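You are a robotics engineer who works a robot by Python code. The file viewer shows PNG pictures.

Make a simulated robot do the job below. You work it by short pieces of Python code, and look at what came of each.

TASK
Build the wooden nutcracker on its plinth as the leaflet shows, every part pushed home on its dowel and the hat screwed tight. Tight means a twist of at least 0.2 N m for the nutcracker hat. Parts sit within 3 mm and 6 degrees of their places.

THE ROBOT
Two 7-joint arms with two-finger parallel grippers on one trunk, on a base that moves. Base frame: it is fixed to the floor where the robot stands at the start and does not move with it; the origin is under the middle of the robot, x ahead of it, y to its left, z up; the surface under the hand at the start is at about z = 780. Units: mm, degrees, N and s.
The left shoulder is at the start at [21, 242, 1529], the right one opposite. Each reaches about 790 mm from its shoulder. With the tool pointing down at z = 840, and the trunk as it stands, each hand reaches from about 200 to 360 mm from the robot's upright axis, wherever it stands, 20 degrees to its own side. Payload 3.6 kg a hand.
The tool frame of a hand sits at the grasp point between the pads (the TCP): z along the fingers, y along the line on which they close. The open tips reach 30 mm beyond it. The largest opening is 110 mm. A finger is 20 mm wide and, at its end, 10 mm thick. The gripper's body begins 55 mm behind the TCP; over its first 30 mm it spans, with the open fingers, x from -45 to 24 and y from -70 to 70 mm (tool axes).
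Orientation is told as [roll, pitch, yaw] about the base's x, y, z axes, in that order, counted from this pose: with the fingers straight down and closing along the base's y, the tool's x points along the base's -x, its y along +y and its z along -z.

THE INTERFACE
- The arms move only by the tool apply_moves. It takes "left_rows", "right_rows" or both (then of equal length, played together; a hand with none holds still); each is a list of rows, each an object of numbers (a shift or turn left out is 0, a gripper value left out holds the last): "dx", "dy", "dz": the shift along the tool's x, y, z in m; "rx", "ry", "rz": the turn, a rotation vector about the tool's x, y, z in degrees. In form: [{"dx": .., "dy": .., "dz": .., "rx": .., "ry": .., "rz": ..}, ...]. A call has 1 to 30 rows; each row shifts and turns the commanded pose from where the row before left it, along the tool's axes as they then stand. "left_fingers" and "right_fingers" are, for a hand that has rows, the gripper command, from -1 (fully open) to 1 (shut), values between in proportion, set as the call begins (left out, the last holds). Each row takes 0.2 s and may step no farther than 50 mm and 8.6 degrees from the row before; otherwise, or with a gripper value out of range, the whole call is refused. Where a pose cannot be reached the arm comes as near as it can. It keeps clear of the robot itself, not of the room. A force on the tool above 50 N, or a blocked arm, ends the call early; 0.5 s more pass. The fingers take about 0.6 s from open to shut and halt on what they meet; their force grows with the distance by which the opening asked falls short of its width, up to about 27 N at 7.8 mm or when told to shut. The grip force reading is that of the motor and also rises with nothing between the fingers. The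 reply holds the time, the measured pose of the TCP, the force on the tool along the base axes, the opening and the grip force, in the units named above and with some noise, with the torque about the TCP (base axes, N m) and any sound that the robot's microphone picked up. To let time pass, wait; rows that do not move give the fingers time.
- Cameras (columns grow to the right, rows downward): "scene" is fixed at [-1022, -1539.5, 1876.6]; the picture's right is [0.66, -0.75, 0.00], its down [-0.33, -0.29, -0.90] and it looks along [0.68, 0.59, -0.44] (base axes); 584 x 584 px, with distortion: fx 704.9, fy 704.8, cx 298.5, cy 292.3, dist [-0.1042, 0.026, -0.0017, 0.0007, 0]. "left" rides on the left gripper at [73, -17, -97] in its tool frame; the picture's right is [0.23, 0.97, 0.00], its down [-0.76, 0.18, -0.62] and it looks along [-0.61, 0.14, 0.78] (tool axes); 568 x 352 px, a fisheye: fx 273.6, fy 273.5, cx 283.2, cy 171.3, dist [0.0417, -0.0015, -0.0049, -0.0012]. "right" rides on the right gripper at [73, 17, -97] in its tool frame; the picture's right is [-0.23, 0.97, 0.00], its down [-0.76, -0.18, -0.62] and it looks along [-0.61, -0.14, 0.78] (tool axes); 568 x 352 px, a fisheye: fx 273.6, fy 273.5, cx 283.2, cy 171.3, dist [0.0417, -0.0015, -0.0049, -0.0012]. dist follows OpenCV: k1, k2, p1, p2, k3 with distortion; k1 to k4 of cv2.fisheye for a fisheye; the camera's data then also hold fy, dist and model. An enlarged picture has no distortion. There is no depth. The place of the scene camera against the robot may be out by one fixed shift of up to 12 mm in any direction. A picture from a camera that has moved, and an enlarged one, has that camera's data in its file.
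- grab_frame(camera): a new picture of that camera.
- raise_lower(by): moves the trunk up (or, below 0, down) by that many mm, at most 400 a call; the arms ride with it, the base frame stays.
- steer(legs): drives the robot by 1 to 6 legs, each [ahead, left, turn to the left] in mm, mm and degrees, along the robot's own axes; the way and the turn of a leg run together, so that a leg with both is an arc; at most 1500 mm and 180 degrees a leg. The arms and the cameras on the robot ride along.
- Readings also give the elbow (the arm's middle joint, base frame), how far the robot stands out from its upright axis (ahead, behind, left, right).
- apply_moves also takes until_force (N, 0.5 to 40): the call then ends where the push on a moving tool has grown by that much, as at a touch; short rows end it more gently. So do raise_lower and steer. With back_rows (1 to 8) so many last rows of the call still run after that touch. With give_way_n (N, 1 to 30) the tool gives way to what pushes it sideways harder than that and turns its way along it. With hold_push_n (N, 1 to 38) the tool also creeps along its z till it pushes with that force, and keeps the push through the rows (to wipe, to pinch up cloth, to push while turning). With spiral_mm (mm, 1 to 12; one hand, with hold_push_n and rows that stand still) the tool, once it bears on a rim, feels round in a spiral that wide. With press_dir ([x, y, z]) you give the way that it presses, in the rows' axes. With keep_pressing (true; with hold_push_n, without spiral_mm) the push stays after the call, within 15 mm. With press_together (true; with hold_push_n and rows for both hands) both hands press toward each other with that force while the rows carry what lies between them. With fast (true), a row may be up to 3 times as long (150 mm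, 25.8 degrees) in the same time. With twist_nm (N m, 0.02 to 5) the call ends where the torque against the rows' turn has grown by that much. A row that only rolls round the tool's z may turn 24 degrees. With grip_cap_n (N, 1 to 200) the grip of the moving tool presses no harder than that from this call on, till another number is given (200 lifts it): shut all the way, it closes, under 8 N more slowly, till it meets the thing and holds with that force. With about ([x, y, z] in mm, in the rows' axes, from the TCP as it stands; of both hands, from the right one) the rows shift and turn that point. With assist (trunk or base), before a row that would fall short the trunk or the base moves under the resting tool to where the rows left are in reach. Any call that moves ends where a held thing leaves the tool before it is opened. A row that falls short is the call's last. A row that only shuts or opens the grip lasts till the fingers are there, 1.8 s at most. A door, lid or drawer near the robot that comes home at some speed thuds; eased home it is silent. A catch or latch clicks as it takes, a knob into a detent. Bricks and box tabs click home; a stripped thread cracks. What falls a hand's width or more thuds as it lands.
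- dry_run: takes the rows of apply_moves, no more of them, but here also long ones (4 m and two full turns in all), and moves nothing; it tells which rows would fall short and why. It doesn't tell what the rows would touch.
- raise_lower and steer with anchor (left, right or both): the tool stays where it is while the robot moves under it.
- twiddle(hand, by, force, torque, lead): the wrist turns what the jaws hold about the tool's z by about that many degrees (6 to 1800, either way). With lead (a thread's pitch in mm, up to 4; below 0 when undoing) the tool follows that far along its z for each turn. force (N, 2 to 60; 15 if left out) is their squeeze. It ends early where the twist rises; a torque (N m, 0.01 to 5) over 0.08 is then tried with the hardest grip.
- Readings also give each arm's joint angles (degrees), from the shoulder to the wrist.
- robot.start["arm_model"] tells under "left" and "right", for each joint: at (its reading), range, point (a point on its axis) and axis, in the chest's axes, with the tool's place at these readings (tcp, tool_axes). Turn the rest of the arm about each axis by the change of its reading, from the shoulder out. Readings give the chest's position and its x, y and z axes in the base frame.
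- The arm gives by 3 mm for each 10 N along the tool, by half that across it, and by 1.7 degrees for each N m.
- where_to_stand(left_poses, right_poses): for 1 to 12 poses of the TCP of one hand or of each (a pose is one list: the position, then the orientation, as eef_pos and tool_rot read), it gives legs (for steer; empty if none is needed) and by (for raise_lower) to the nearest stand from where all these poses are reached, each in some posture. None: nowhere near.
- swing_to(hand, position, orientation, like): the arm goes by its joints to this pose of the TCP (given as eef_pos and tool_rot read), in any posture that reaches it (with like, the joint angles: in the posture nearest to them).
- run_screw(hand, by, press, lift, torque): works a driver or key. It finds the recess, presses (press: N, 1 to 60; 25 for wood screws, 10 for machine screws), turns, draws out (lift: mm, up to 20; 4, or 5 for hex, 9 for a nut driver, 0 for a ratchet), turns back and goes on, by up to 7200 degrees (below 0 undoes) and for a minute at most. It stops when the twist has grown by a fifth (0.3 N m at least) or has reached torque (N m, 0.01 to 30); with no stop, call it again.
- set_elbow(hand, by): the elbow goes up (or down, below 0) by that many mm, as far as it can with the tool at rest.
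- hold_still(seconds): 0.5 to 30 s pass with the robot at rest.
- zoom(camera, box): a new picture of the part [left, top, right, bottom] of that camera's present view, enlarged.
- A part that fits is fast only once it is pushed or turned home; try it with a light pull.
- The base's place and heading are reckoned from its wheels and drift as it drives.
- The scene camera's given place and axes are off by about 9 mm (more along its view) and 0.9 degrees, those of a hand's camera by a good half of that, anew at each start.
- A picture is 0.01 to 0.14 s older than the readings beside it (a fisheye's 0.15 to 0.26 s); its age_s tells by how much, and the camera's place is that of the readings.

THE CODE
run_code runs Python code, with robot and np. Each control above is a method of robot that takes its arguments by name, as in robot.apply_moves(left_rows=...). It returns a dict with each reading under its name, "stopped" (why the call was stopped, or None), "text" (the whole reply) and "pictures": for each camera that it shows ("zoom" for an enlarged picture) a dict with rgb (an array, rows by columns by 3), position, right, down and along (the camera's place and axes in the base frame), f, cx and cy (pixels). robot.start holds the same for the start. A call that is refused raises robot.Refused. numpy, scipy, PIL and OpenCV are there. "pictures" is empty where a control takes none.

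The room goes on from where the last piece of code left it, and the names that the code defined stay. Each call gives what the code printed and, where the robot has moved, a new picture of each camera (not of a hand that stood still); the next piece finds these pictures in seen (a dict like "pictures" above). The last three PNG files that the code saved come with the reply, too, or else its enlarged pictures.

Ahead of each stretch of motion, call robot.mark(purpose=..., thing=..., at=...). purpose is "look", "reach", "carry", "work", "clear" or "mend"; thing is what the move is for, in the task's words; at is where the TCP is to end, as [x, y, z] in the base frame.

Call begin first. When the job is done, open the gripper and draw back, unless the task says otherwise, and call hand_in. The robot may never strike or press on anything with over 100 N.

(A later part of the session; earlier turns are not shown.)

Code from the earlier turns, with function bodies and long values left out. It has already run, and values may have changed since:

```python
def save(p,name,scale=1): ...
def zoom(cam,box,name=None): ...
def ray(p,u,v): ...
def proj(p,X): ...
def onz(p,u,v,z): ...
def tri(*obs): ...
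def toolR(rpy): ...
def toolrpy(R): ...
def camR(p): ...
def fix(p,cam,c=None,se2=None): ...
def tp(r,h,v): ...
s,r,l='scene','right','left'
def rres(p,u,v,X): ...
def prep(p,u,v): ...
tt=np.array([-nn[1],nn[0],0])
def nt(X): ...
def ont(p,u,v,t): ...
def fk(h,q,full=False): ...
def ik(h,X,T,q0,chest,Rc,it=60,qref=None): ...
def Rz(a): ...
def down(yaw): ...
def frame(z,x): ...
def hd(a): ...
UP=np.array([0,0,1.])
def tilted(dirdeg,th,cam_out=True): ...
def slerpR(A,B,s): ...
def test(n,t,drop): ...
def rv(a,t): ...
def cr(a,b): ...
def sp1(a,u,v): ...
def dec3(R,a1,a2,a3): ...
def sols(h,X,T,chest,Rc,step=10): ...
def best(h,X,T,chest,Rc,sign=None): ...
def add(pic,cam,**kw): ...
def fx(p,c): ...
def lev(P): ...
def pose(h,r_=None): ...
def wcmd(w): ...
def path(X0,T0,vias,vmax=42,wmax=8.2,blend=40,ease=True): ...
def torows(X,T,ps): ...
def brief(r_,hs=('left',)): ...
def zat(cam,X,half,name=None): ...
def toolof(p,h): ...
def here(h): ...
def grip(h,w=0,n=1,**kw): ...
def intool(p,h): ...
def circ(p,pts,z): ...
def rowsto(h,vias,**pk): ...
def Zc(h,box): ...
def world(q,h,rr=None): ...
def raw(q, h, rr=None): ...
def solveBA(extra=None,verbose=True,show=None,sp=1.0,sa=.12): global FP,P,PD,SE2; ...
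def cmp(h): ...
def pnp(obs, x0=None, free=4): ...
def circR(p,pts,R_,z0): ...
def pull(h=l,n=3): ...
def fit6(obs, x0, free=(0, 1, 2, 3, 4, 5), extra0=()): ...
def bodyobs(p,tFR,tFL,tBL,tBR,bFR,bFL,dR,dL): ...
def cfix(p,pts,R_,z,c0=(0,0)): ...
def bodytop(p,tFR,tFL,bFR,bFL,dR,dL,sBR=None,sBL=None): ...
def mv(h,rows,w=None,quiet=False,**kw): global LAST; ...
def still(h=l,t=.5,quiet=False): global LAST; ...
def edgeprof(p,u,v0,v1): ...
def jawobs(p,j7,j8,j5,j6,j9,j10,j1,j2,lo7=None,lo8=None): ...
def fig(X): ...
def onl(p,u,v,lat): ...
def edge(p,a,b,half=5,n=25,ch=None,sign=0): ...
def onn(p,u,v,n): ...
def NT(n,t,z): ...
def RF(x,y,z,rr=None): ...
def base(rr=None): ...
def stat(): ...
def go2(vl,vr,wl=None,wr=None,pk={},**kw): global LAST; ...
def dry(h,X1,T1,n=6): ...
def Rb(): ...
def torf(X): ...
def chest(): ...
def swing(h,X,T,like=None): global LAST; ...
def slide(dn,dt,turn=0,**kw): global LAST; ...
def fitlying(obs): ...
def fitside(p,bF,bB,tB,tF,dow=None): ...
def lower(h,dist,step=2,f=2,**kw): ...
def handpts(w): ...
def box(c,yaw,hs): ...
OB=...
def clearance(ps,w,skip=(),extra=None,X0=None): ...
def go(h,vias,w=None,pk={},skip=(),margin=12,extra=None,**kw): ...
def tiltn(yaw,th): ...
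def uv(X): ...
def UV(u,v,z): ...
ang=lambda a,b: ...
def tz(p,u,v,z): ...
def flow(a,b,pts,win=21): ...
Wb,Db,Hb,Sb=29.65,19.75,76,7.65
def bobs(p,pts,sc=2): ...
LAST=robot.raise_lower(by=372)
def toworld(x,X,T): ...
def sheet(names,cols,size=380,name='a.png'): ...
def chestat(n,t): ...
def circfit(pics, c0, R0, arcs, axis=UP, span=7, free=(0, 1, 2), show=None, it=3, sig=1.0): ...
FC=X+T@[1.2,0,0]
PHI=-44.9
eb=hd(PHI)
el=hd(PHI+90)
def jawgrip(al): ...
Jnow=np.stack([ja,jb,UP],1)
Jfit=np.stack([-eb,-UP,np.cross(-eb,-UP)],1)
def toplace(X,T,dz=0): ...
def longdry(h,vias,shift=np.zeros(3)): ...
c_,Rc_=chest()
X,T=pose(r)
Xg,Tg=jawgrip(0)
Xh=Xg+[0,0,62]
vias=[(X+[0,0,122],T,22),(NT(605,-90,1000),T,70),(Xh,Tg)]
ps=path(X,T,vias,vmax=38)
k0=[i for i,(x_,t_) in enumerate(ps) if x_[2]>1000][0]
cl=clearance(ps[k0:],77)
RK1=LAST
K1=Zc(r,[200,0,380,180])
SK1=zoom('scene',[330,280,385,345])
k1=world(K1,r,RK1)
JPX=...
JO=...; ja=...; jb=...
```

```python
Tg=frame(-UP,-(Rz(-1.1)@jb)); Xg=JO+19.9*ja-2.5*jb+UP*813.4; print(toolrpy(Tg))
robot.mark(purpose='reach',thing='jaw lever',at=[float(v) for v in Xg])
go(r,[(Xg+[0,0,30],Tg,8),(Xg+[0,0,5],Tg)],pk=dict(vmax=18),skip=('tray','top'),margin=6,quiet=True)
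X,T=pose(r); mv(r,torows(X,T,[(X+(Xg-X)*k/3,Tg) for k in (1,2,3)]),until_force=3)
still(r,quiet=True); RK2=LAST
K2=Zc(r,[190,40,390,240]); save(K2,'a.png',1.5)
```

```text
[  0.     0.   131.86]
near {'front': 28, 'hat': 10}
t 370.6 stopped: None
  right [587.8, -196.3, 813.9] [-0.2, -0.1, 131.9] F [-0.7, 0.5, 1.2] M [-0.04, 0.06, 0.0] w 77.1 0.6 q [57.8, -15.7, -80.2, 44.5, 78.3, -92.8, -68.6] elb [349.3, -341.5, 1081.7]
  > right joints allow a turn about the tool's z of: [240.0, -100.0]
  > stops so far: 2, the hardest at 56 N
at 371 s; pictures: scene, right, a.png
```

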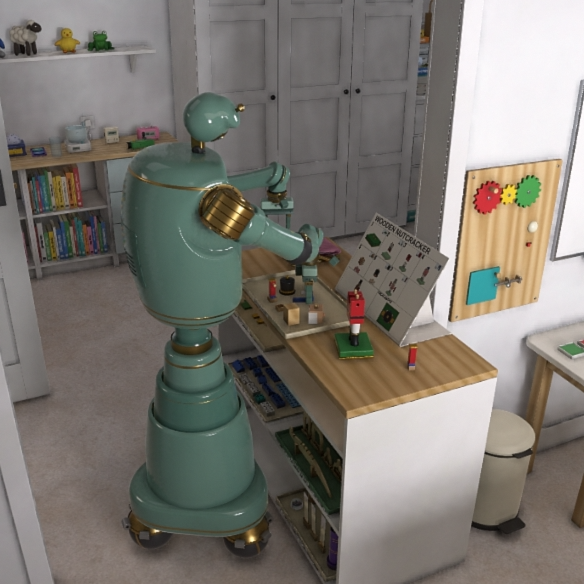

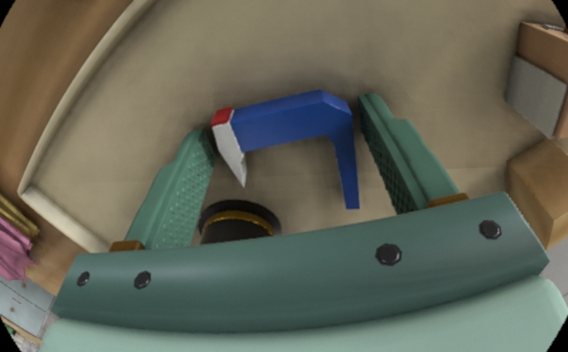

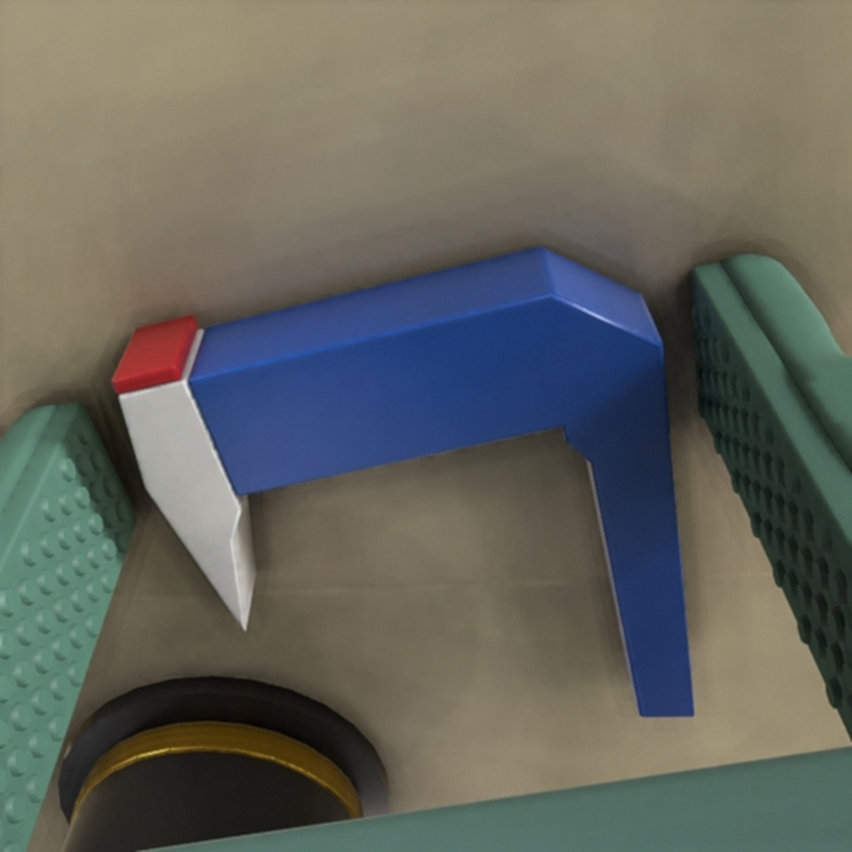

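```python
k2=world(K2,r,RK2); X,T=pose(r)
JP2={'beardtip':(245,631),'lipF':(112,381),'barTopF':(188,381),'barTopR':(552,294),'rear':(663,347),'barBotF':(238,495),'barBotR':(565,426),'inner':(590,462),'levEndIn':(642,715),'levEndOut':(693,715)}
for k,(u,v) in JP2.items():
    Q,e=tri((k1,JPX[k][0]/2,JPX[k][1]/2),(k2,u/1.5,v/1.5)); print(k,(T.T@(Q-X)).round(1),e)
grip(r,0,1,grip_cap_n=20)
X,T=pose(r)
robot.mark(purpose='carry',thing='jaw lever',at=[float(v) for v in FC-el*24+UP*935])
go(r,[(X+[0,0,85],T)],pk=dict(vmax=25),skip=('tray','top'),margin=6)
still(r,quiet=True); RK3=LAST
K3=Zc(r,[190,60,390,260]); save(K3,'a.png',2)
```

```text
beardtip [-24.5 -26.3  19.2] [0.4, 0.4]
lipF [ 16.4 -28.6  17.9] [0.5, 0.5]
barTopF [ 14.1 -20.5  18.9] [0.5, 0.5]
barTopR [13.2 22.6 23.7] [0.5, 0.5]
rear [ 5.  34.  21.2] [0.4, 0.4]
barBotF [ -2.6 -20.   19.3] [0.4, 0.4]
barBotR [-2.7 21.5 20.8] [0.4, 0.4]
inner [-9.1 24.  21.7] [0.4, 0.4]
levEndIn [-55.4  26.3  20.8] [0.3, 0.3]
levEndOut [-57.4  33.9  21.1] [0.3, 0.3]
t 372.1 stopped: None
  right [586.3, -197.0, 814.4] [0.0, -0.1, 131.6] F [0.1, -0.1, 1.7] M [-0.05, 0.07, -0.01] w 63.4 17.6 q [57.8, -15.8, -80.1, 44.1, 78.4, -92.9, -68.7] elb [346.2, -339.1, 1084.5]
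  > right joints allow a turn about the tool's z of: [240.0, -100.0]
  > stops so far: 2, the hardest at 56 N
near {'front': 27, 'hat': 13}
t 373.6 stopped: None
  right [589.9, -196.5, 899.3] [-0.1, -0.1, 131.7] F [0.6, -0.4, -0.5] M [-0.02, 0.0, 0.01] w 63.4 18.2 q [63.3, -10.8, -76.2, 61.2, 88.9, -110.1, -54.1] elb [355.8, -370.4, 1105.5]
  > right joints allow a turn about the tool's z of: [220.0, -110.0]
  > stops so far: 2, the hardest at 56 N
at 374 s; pictures: scene, right, a.png
```

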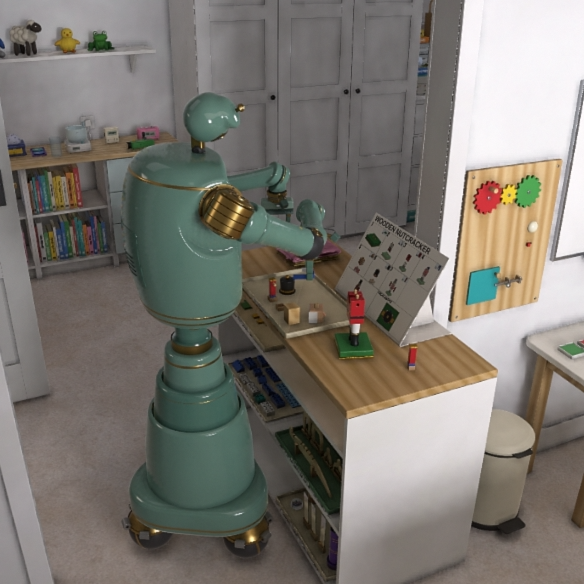

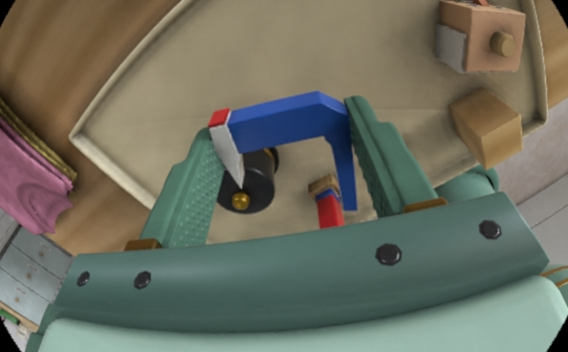

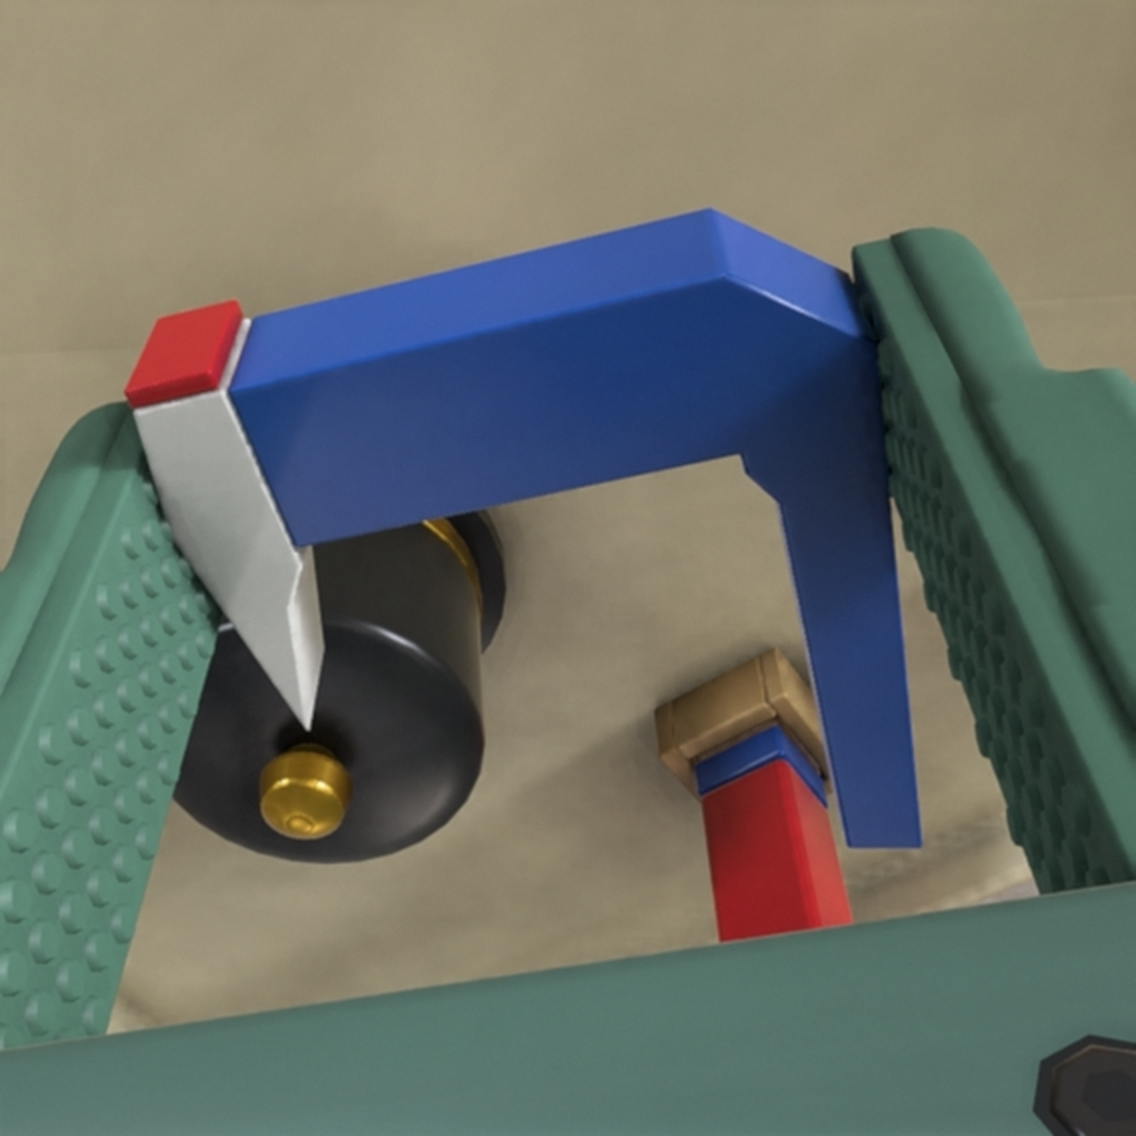

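```python
def ty(p,u,v,y):
    o,d=ray(p,u,v); return o+d*(y-o[1])/d[1]
print(ty(K3,181/2,548/2,-31.7),ty(K3,921/2,847/2,31.7),ty(K3,895/2,540/2,31.7))
JP3={'beardtip':(309,731),'lipF':(126,394),'barTopF':(229,392),'barTopR':(724,275),'barBotF':(297,546),'barBotR':(741,454),'inner':(778,501),'levEndIn':(849,846),'levEndOut':(921,847),'ridge':(181,548)}
for z in (15,16.3,17.5):
    print(z,{k:tz(K3,u/2,v/2,z)[:2].round(1).tolist() for k,(u,v) in JP3.items()})
    xt=tz(K3,724/2,275/2,z)[0]; o,d=ray(K3,710/2,208/2); print('far top corner',(o+d*(xt-o[0])/d[0]).round(1))
```

```text
[  0.59 -31.7   17.16] [-54.7   31.7   17.51] [-13.01  31.7   16.79]
15 {'beardtip': [-21.6, -26.6], 'lipF': [17.4, -29.4], 'barTopF': [15.6, -21.1], 'barTopR': [16.5, 20.2], 'barBotF': [-0.3, -20.6], 'barBotR': [0.2, 19.3], 'inner': [-5.3, 21.8], 'levEndIn': [-50.0, 23.9], 'levEndOut': [-51.9, 31.3], 'ridge': [1.9, -30.7]}
far top corner [16.5 20.5 28.7]
16.3 {'beardtip': [-22.6, -27.1], 'lipF': [16.8, -30.0], 'barTopF': [15.0, -21.5], 'barTopR': [15.9, 20.3], 'barBotF': [-1.1, -21.0], 'barBotR': [-0.6, 19.3], 'inner': [-6.1, 21.9], 'levEndIn': [-51.4, 24.0], 'levEndOut': [-53.4, 31.5], 'ridge': [1.1, -31.3]}
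far top corner [15.9 20.6 30.2]
17.5 {'beardtip': [-23.6, -27.6], 'lipF': [16.3, -30.5], 'barTopF': [14.5, -21.9], 'barTopR': [15.4, 20.3], 'barBotF': [-1.8, -21.4], 'barBotR': [-1.4, 19.4], 'inner': [-6.9, 21.9], 'levEndIn': [-52.8, 24.1], 'levEndOut': [-54.7, 31.7], 'ridge': [0.4, -31.9]}
far top corner [15.4 20.6 31.5]
at 374 s; pictures: none, as the robot has not moved
```

```python
jat=np.array([-0.016,-1,0]); jat/=np.linalg.norm(jat); jbt=np.array([-1,0.016,0]); jbt/=np.linalg.norm(jbt); Jt=np.stack([jat,jbt,np.cross(jat,jbt)],1)
Jfit=np.stack([-eb,-UP,np.cross(-eb,-UP)],1); Tp=Jfit@Jt.T; jo=np.array([-1.4,-0.95,24.1])
Xhov=FC+UP*(956+70)-Tp@jo; print(nt(Xhov),Tp.round(2))
JAW=np.array([[x_,y_,z_] for x_,y_ in ((-55,24),(-55,32),(-24,-28),(17,-30),(16,20)) for z_ in (17,31)],float)
X,T=pose(r)
vias=[(NT(600,0,1030),slerpR(T,Tp,.25),60),(NT(570,-250,1085),slerpR(T,Tp,.85),50),(Xhov+[0,0,25],Tp,15),(Xhov,Tp)]
ps=path(X,T,vias); print(len(ps),{k:round(v) for k,v in clearance(ps,64,(),JAW,(X,T)).items()})
dr=robot.dry_run(right_rows=torows(X,T,ps)); print(dr['text'],[k for k in dr])
c_,Rc_=chest(); q=np.array(LAST['right_joint angles'])
for x_,t_ in ps:
    so=sols(r,x_,t_,c_,Rc_,step=4); b=min(so,key=lambda s_:np.sum((s_[1]-q)**2)+ 30*max(0,25-s_[0])**1.5); print(np.abs(b[1]-q).max().round(),b[1].round(),nt(b[2]).round()); q=b[1]
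```

```text
[ 581.51 -314.47 1027.38] [[ 0.01  0.71  0.71]
 [-0.01 -0.71  0.71]
 [ 1.   -0.02  0.  ]]
17 {'top': 92, 'front': 112, 'tray': 77, 'arm1': 46, 'block': 104, 'head': 86, 'hat': 32, 'figure': 4, 'plinth': 168, 'leaflet': 115, 'arm2': 138}
every row is in reach ['stopped', 'text', 'every row is in reach', 'pictures']
8.0 [  67.   -7.  -81.   69.   92. -107.  -53.] [ 491. -218. 1117.]
13.0 [  69.   -1.  -81.   82.   91. -108.  -50.] [ 499. -251. 1124.]
13.0 [  72.    6.  -81.   95.   89. -108.  -50.] [ 505. -284. 1136.]
11.0 [  73.   12.  -81.  105.   86. -106.  -51.] [ 506. -318. 1145.]
9.0 [  74.   18.  -80.  114.   81. -102.  -55.] [ 500. -354. 1150.]
8.0 [ 73.  26. -80. 122.  74. -96. -62.] [ 486. -394. 1152.]
9.0 [ 71.  35. -80. 129.  66. -87. -70.] [ 463. -436. 1152.]
12.0 [ 69.  44. -80. 134.  58. -75. -80.] [ 432. -476. 1155.]
14.0 [ 67.  53. -79. 137.  50. -61. -91.] [ 395. -512. 1162.]
16.0 [  63.   62.  -77.  138.   45.  -44. -104.] [ 355. -541. 1172.]
17.0 [  58.   70.  -74.  136.   44.  -27. -119.] [ 317. -561. 1183.]
20.0 [  66.   77.  -85.  133.   49.   -8. -140.] [ 293. -574. 1211.]
30.0 [  84.   81. -107.  128.   19.   12. -125.] [ 281. -579. 1234.]
18.0 [  82.   82. -107.  121.   11.   30. -133.] [ 273. -581. 1232.]
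18.0 [  72.   80. -101.  110.    4.   48. -142.] [ 278. -579. 1221.]
12.0 [  64.   77.  -94.  101.   -1.   60. -149.] [ 288. -574. 1205.]
5.0 [  59.   76.  -91.   99.   -2.   61. -150.] [ 291. -571. 1195.]
at 374 s; pictures: scene
```

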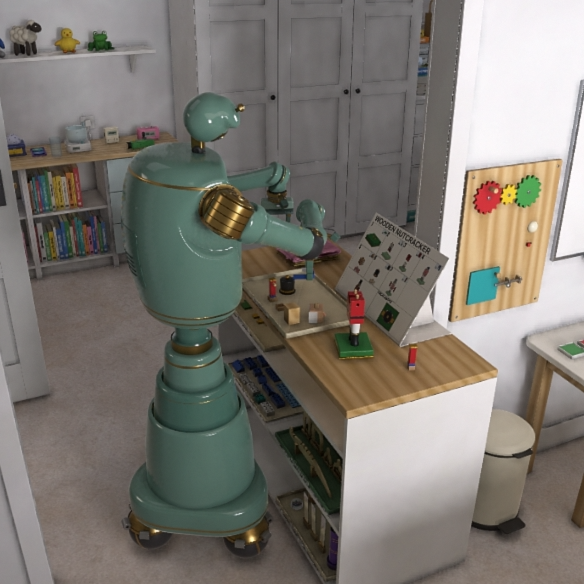

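```python
print([round(clearance(ps[i:i+2],64,(),JAW)['figure']) for i in range(len(ps)-1)])
go(r,vias,extra=JAW,margin=3)
still(r); RK4=LAST
K4=Zc(r,[180,70,400,290]); save(K4,'a.png',2)
```

```text
[219, 207, 195, 177, 153, 125, 100, 79, 67, 64, 54, 48, 43, 34, 20, 4]
near {'hat': 32, 'figure': 4}
t 378.8 stopped: None
  right [400.4, -524.9, 1027.3] [-107.3, 89.1, 118.0] F [0.7, -0.3, 0.7] M [0.0, -0.03, -0.01] w 63.4 17.5 q [46.2, 75.9, -76.1, 98.9, -6.7, 61.5, -146.8] elb [22.2, -635.8, 1186.4]
  > right joints allow a turn about the tool's z of: [340.0, -30.0]
  > stops so far: 2, the hardest at 56 N
t 379.3 stopped: None
  right [400.7, -524.6, 1027.4] [-103.3, 89.3, 121.8] F [0.3, -0.3, -0.8] M [0.03, 0.04, 0.02] w 63.4 17.5 q [46.3, 75.9, -76.1, 99.0, -6.7, 61.4, -146.7] elb [22.2, -635.8, 1186.4]
  > stops so far: 2, the hardest at 56 N
at 379 s; pictures: scene, right, a.png
```

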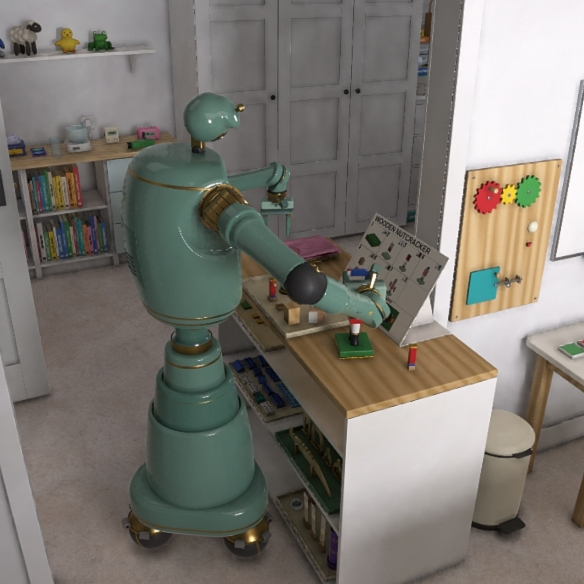

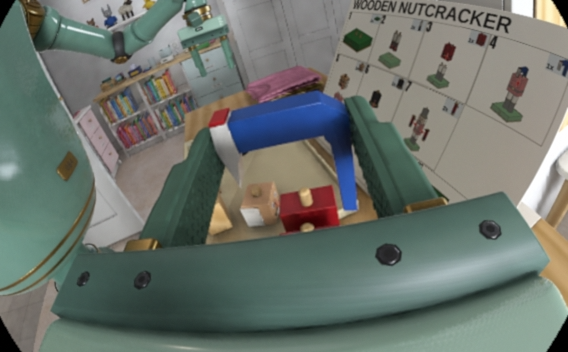

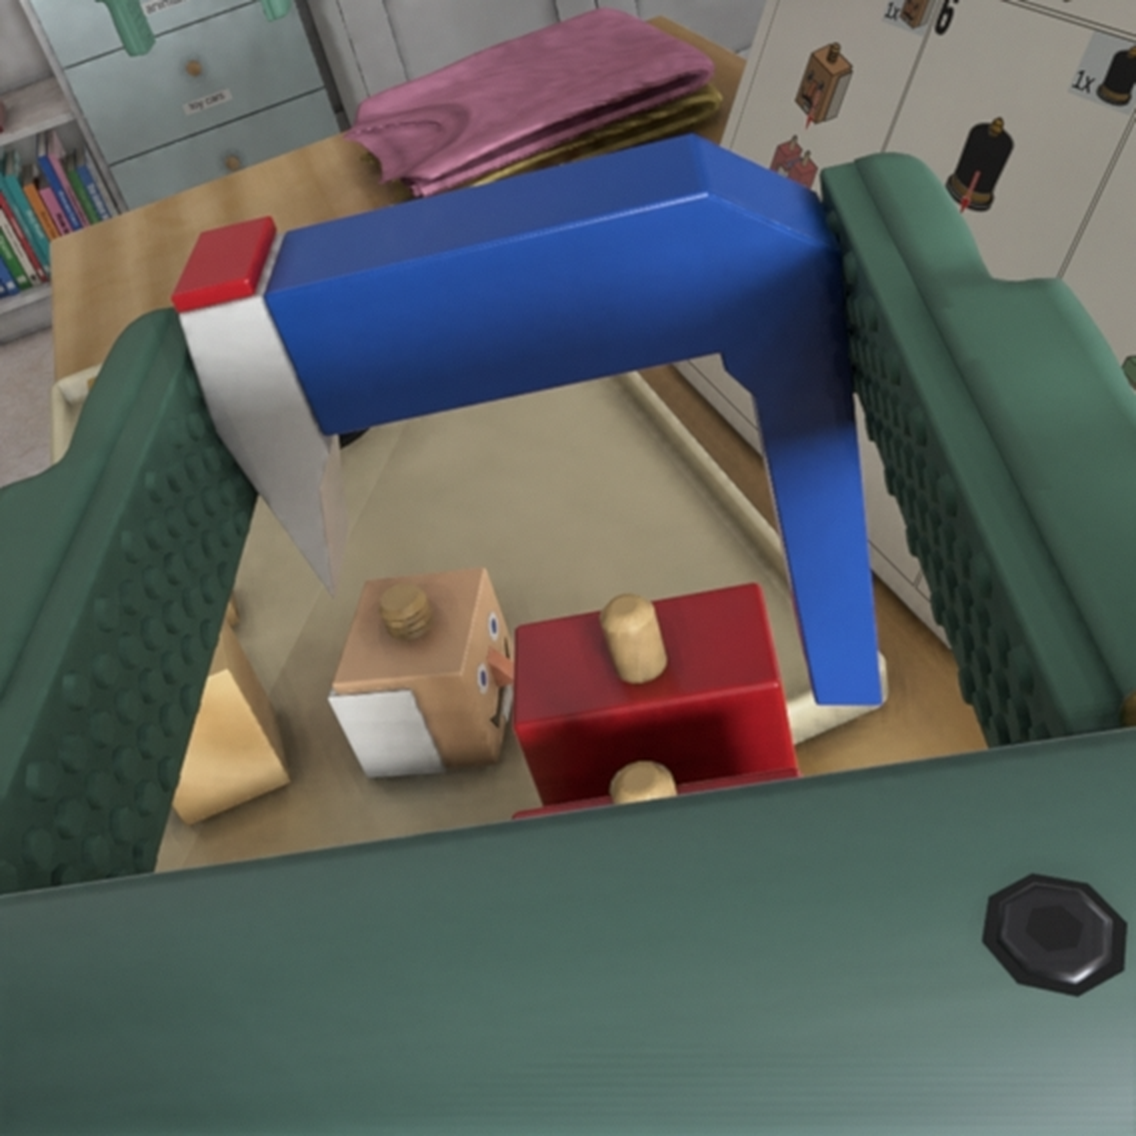

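```python
k4=world(K4,r,RK4); X,T=pose(r)
def figc(Q): return np.array([(Q-FC)@eb,(Q-FC)@el,Q[2]])
K4P=[((515,627),(-Db,Wb)),((761,583),(Db,Wb)),((512,725),(-Db,Sb)),((782,682),(Db,Sb)),((512,817),(-Db,-Sb)),((801,775),(Db,-Sb))]
for z in (954,956,958):
    Q=np.array([figc(onz(k4,u/2,v/2,z))[:2]-m for (u,v),m in K4P]); print(z,Q.mean(0),Q.round(1).tolist())
print('jaw now',figc(X+T@jo),figc(X+T@[-52.8,24.1,24]))
LFa=zoom(r,[400,0,568,130]); save(LFa,'a.png',2)
LFb=zoom(r,[335,10,455,170]); save(LFb,'b.png',2)
```

```text
954 [-0.16  7.18] [[-0.6, 7.9], [0.5, 7.8], [-0.9, 8.2], [0.4, 7.7], [-0.7, 6.0], [0.3, 5.4]]
956 [0.08 5.24] [[-0.1, 5.7], [0.5, 5.6], [-0.3, 6.3], [0.4, 5.8], [-0.1, 4.4], [0.2, 3.8]]
958 [0.32 3.3 ] [[0.4, 3.4], [0.4, 3.4], [0.2, 4.3], [0.3, 3.9], [0.4, 2.7], [0.1, 2.1]]
jaw now [  -1.29   -2.41 1026.08] [ 23.14  -2.37 974.38]
at 379 s; pictures: a.png, b.png
```

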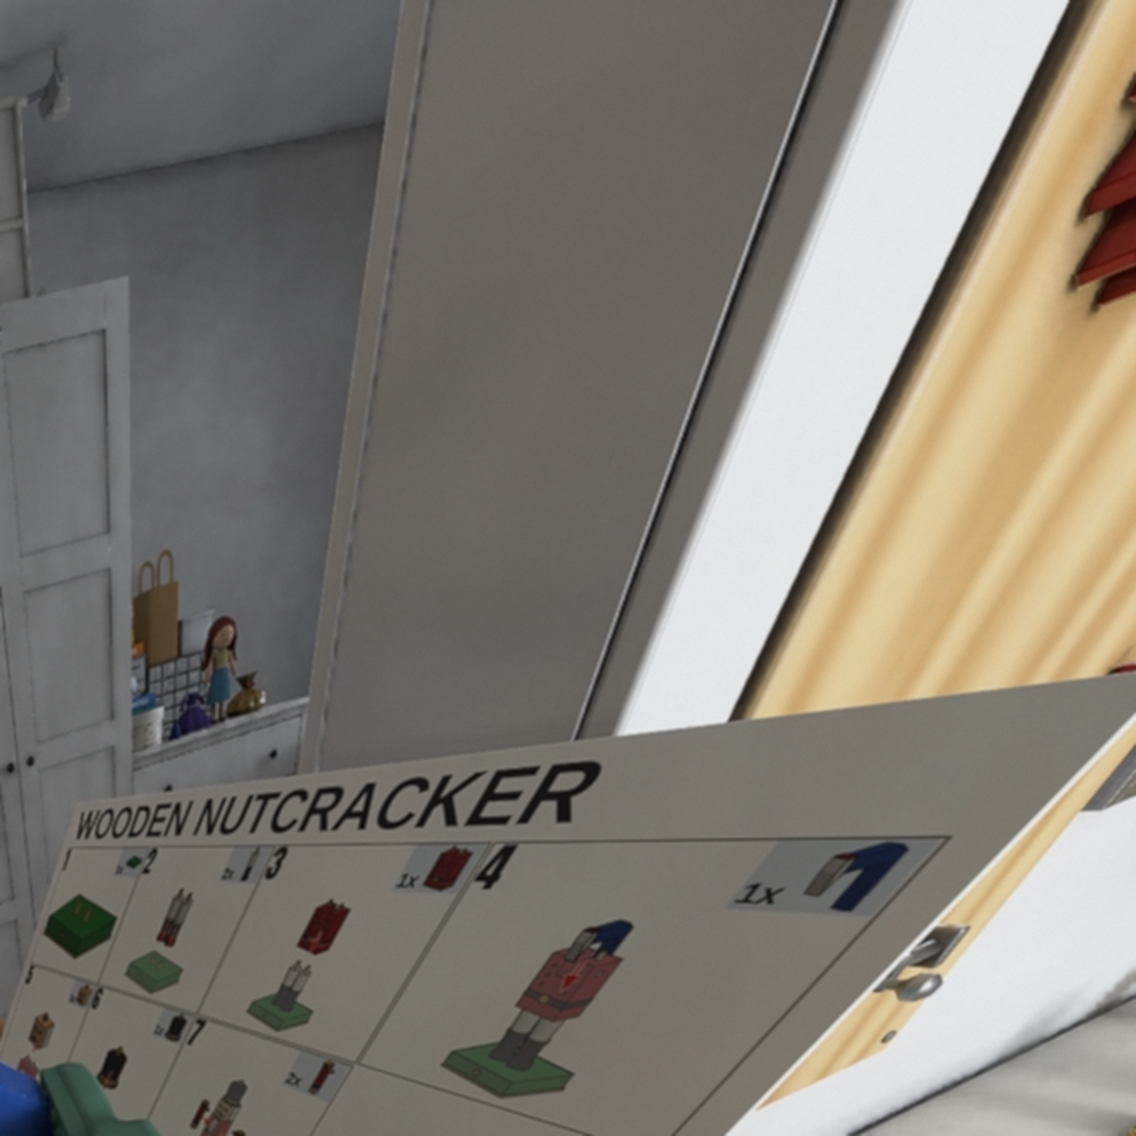

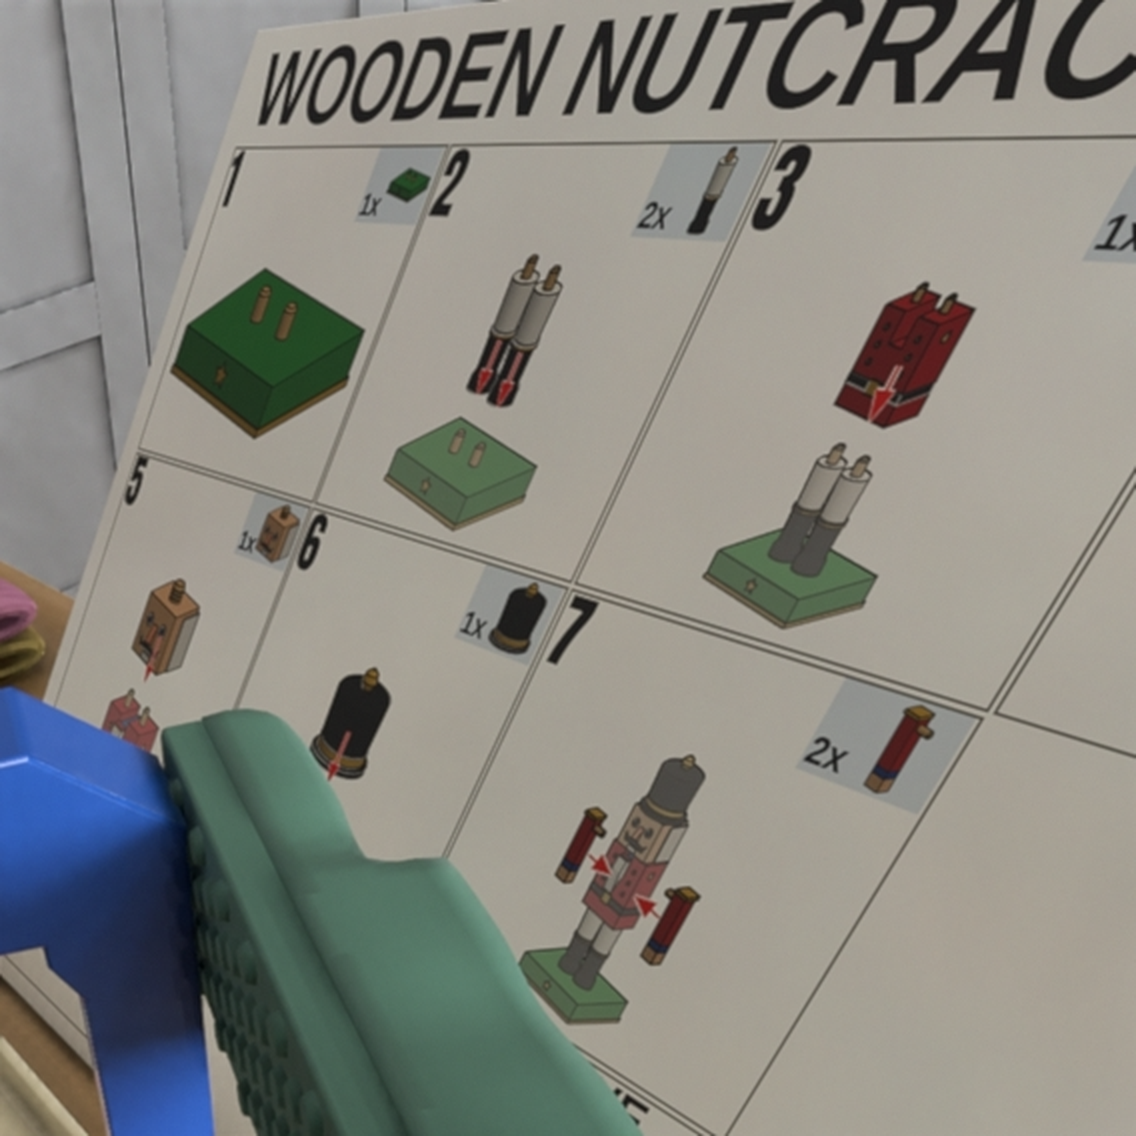

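```python
X,T=pose(r); X1=FC+0.2*eb+3.5*el+UP*971.5-Tp@jo
robot.mark(purpose='carry',thing='jaw lever',at=[float(v) for v in X1-[0,0,38]])
go(r,[(X1+[0,0,42],Tp,6),(X1,Tp)],pk=dict(vmax=10),skip=('figure',),until_force=3)
still(r); RK5=LAST
K5=Zc(r,[200,70,380,250]); save(K5,'a.png',2)
```

```text
t 382.1 stopped: None
  right [404.4, -521.1, 972.5] [-77.3, 89.1, 147.5] F [-0.2, 0.5, 0.3] M [0.0, -0.01, 0.02] w 63.4 17.6 q [41.8, 69.1, -76.4, 91.0, -7.8, 63.6, -152.1] elb [40.3, -628.1, 1153.0]
  > right joints allow a turn about the tool's z of: [350.0, -50.0]
  > stops so far: 2, the hardest at 56 N
t 382.6 stopped: None
  right [404.2, -521.2, 972.5] [-75.3, 89.1, 149.6] F [-0.5, 0.4, 1.0] M [0.0, -0.01, 0.01] w 63.4 17.9 q [41.8, 69.2, -76.4, 91.0, -7.8, 63.5, -152.1] elb [40.0, -628.5, 1152.4]
  > stops so far: 2, the hardest at 56 N
at 383 s; pictures: scene, right, a.png
```

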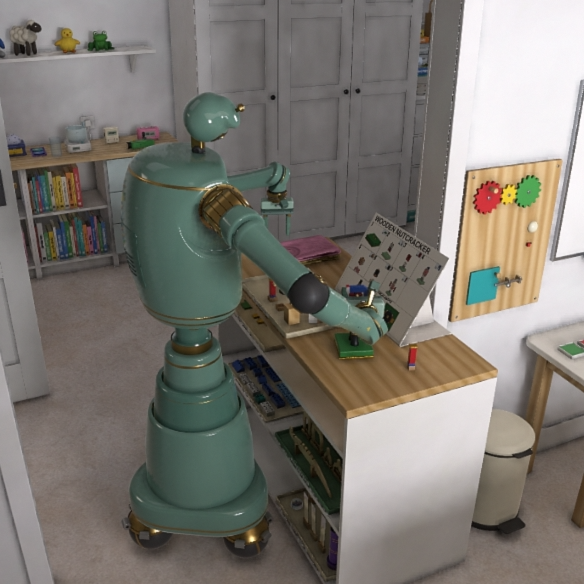

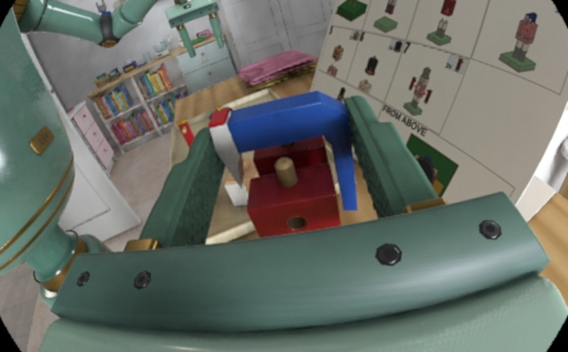

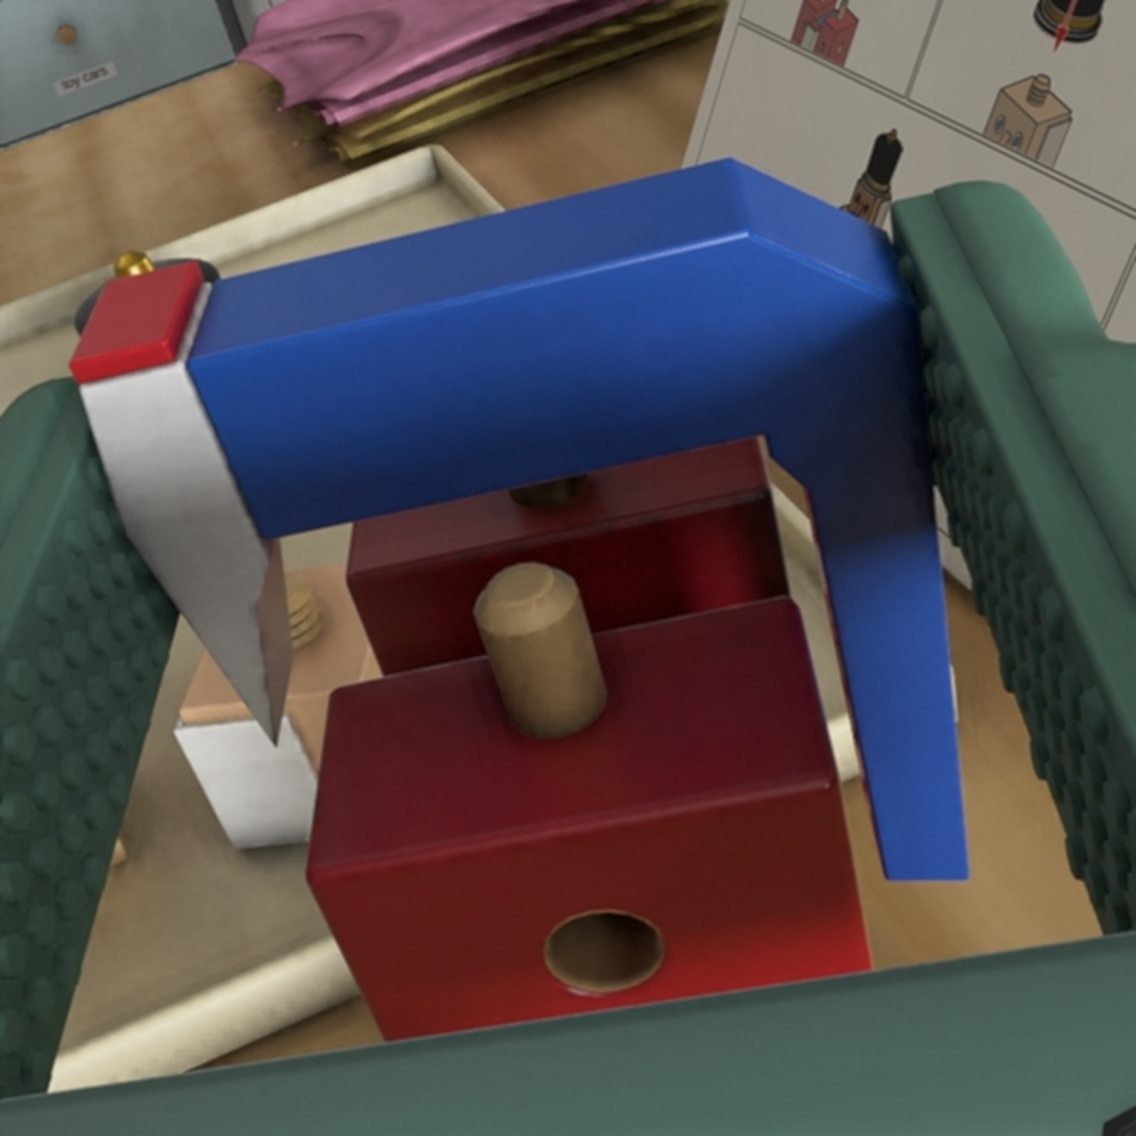

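```python
X,T=pose(r)
S5=[((306,877),(0,-Db,-Wb)),((838,785),(0,Db,-Wb)),((330,689),(0,-Db,-8.1)),((796,595),(0,Db,-8.1)),((346,575),(0,-Db,7.9)),((773,491),(0,Db,7.9)),((521,584),(11.5,0,-16)),((603,951),(-13.6,0,-30))]
xa=fit6(bobs(K5,S5),[-15,0,24,0,0,0])
xa3=fit6(bobs(K5,S5[:6]),[-15,0,24,0,0,0.9],free=(0,1,2,3))
k5=world(K5,r,RK5)
for a,b in (((512,725),(346,575)),((782,682),(773,491)),((512,817),(330,689)),((801,775),(796,595)),((643,775),(521,584))):
    Q,e=tri((k4,a[0]/2,a[1]/2),(k5,b[0]/2,b[1]/2)); print((T.T@(Q-X)).round(1),e)
print('up in tool',T.T@UP,'jaw',[tz(K5,u/2,v/2,17.1).round(1) for u,v in [(263,540),(765,435),(887,879),(968,879)]],figc(X+T@jo))
```

```text
pose [-15.14  -0.02  22.64  -0.03   0.32  -0.85] extra [] res [0.3 0.4 0.2 0.1 0.1 0.2 0.6 0.2]
pose [-15.35  -0.07  22.64   0.88   0.     0.9 ] extra [] res [0.4 0.5 0.3 0.5 0.3 0.4]
[-20.9 -21.5  39.3] [0.8, 0.8]
[-22.   20.4  40.9] [0.3, 0.3]
[-20.3 -21.1  20.9] [0.9, 0.9]
[-19.4  20.2  20.7] [0.3, 0.3]
[-9.2 -0.8 15.6] [1.0, 1.0]
up in tool [ 1.   -0.02 -0.  ] jaw [array([ -1.5, -21.3,  17.1]), array([-1. , 19.4, 17.1]), array([-52.2,  24.1,  17.1]), array([-54. ,  31.6,  17.1])] [ -1.14   2.46 971.02]
at 383 s; pictures: none, as the robot has not moved
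```

```python
X,T=pose(r); X1=X-el*1.3+eb*0.9
ps=[(X1-[0,0,3],T),(X1-[0,0,7],T),(X1-[0,0,10],T)]+[(X1-[0,0,10+1.5*k],T) for k in range(1,7)]
mv(r,torows(X,T,ps),until_force=2.5)
still(r); RK6=LAST
K6=Zc(r,[200,70,380,250]); save(K6,'a.png',2); print(figc(tp(LAST,r,jo)))
```

```text
t 384.8 stopped: None
  right [403.3, -523.0, 953.8] [-73.4, 89.0, 151.3] F [0.3, 0.5, 0.2] M [0.0, 0.02, 0.02] w 63.4 18.1 q [40.4, 66.8, -76.4, 86.9, -8.9, 66.0, -154.1] elb [49.0, -625.4, 1137.5]
  > right joints allow a turn about the tool's z of: [350.0, -20.0]
  > stops so far: 2, the hardest at 56 N
t 385.3 stopped: None
  right [403.3, -522.8, 953.8] [-74.4, 89.0, 150.3] F [0.5, 0.1, 0.0] M [-0.03, -0.03, 0.0] w 63.4 17.6 q [40.4, 66.8, -76.4, 87.0, -8.9, 66.0, -154.1] elb [49.0, -625.4, 1137.5]
  > stops so far: 2, the hardest at 56 N
[ -0.56   0.69 952.3 ]
at 385 s; pictures: scene, right, a.png
```

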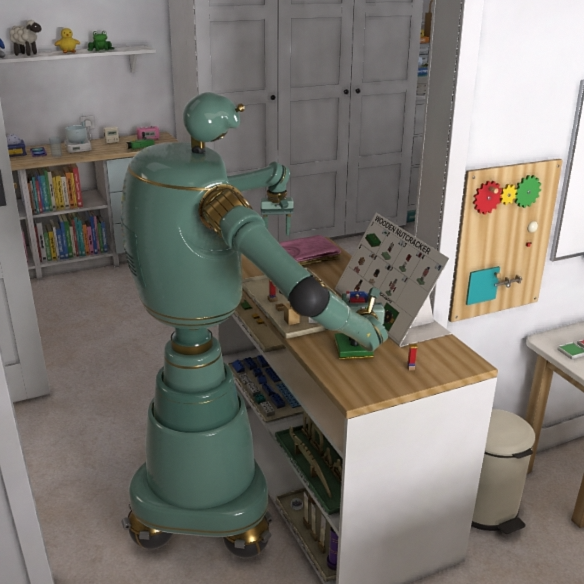

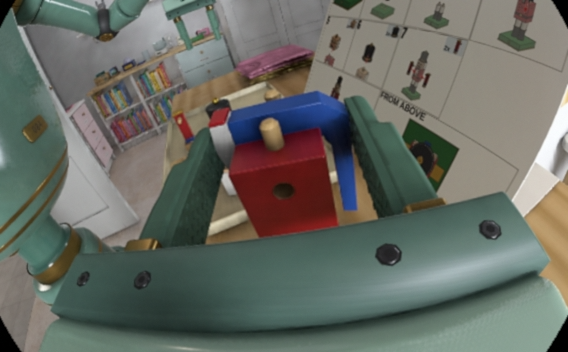

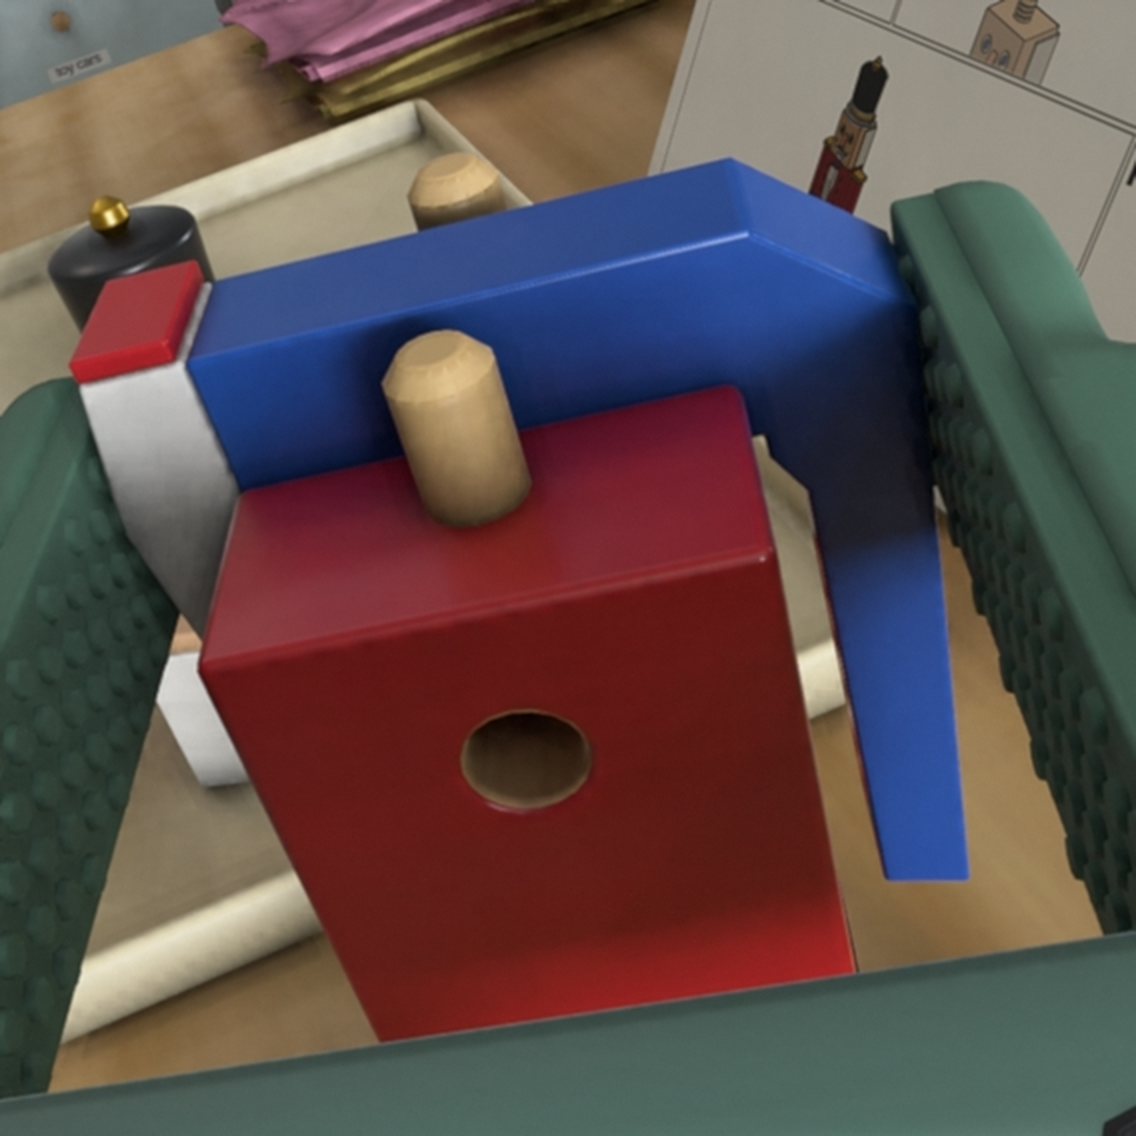

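```python
lower(r,26,step=2.6,f=3)
still(r); RK7=LAST
K7=Zc(r,[200,40,380,220]); save(K7,'a.png',2); print(figc(tp(LAST,r,jo)))
```

```text
t 387.6 stopped: stopped in row 9 (right hand): the force on the tool changed by as much as was asked; the commanded pose now lies on the row's line, as far along as the tool got
  right [405.1, -522.9, 935.3] [-79.9, 89.0, 145.0] F [-0.5, -0.4, 1.9] M [0.08, 0.04, 0.0] w 63.4 17.5 q [38.9, 64.4, -76.2, 83.3, -9.9, 68.0, -156.0] elb [54.8, -619.4, 1126.3]
  > right joints allow a turn about the tool's z of: [360.0, -40.0]
  > stops so far: 2, the hardest at 56 N
  > stopped in row 9 (right hand): the force on the tool changed by as much as was asked; the commanded pose now lies on the row's line, as far along as the tool got
t 388.1 stopped: None
  right [405.1, -522.9, 935.3] [-80.3, 88.9, 144.7] F [0.0, -0.3, 2.0] M [0.05, 0.02, 0.0] w 63.4 18.0 q [38.9, 64.4, -76.2, 83.3, -9.9, 68.0, -156.0] elb [54.8, -619.4, 1126.3]
  > stops so far: 2, the hardest at 56 N
[  0.65   1.89 933.84]
at 388 s; pictures: scene, right, a.png
```

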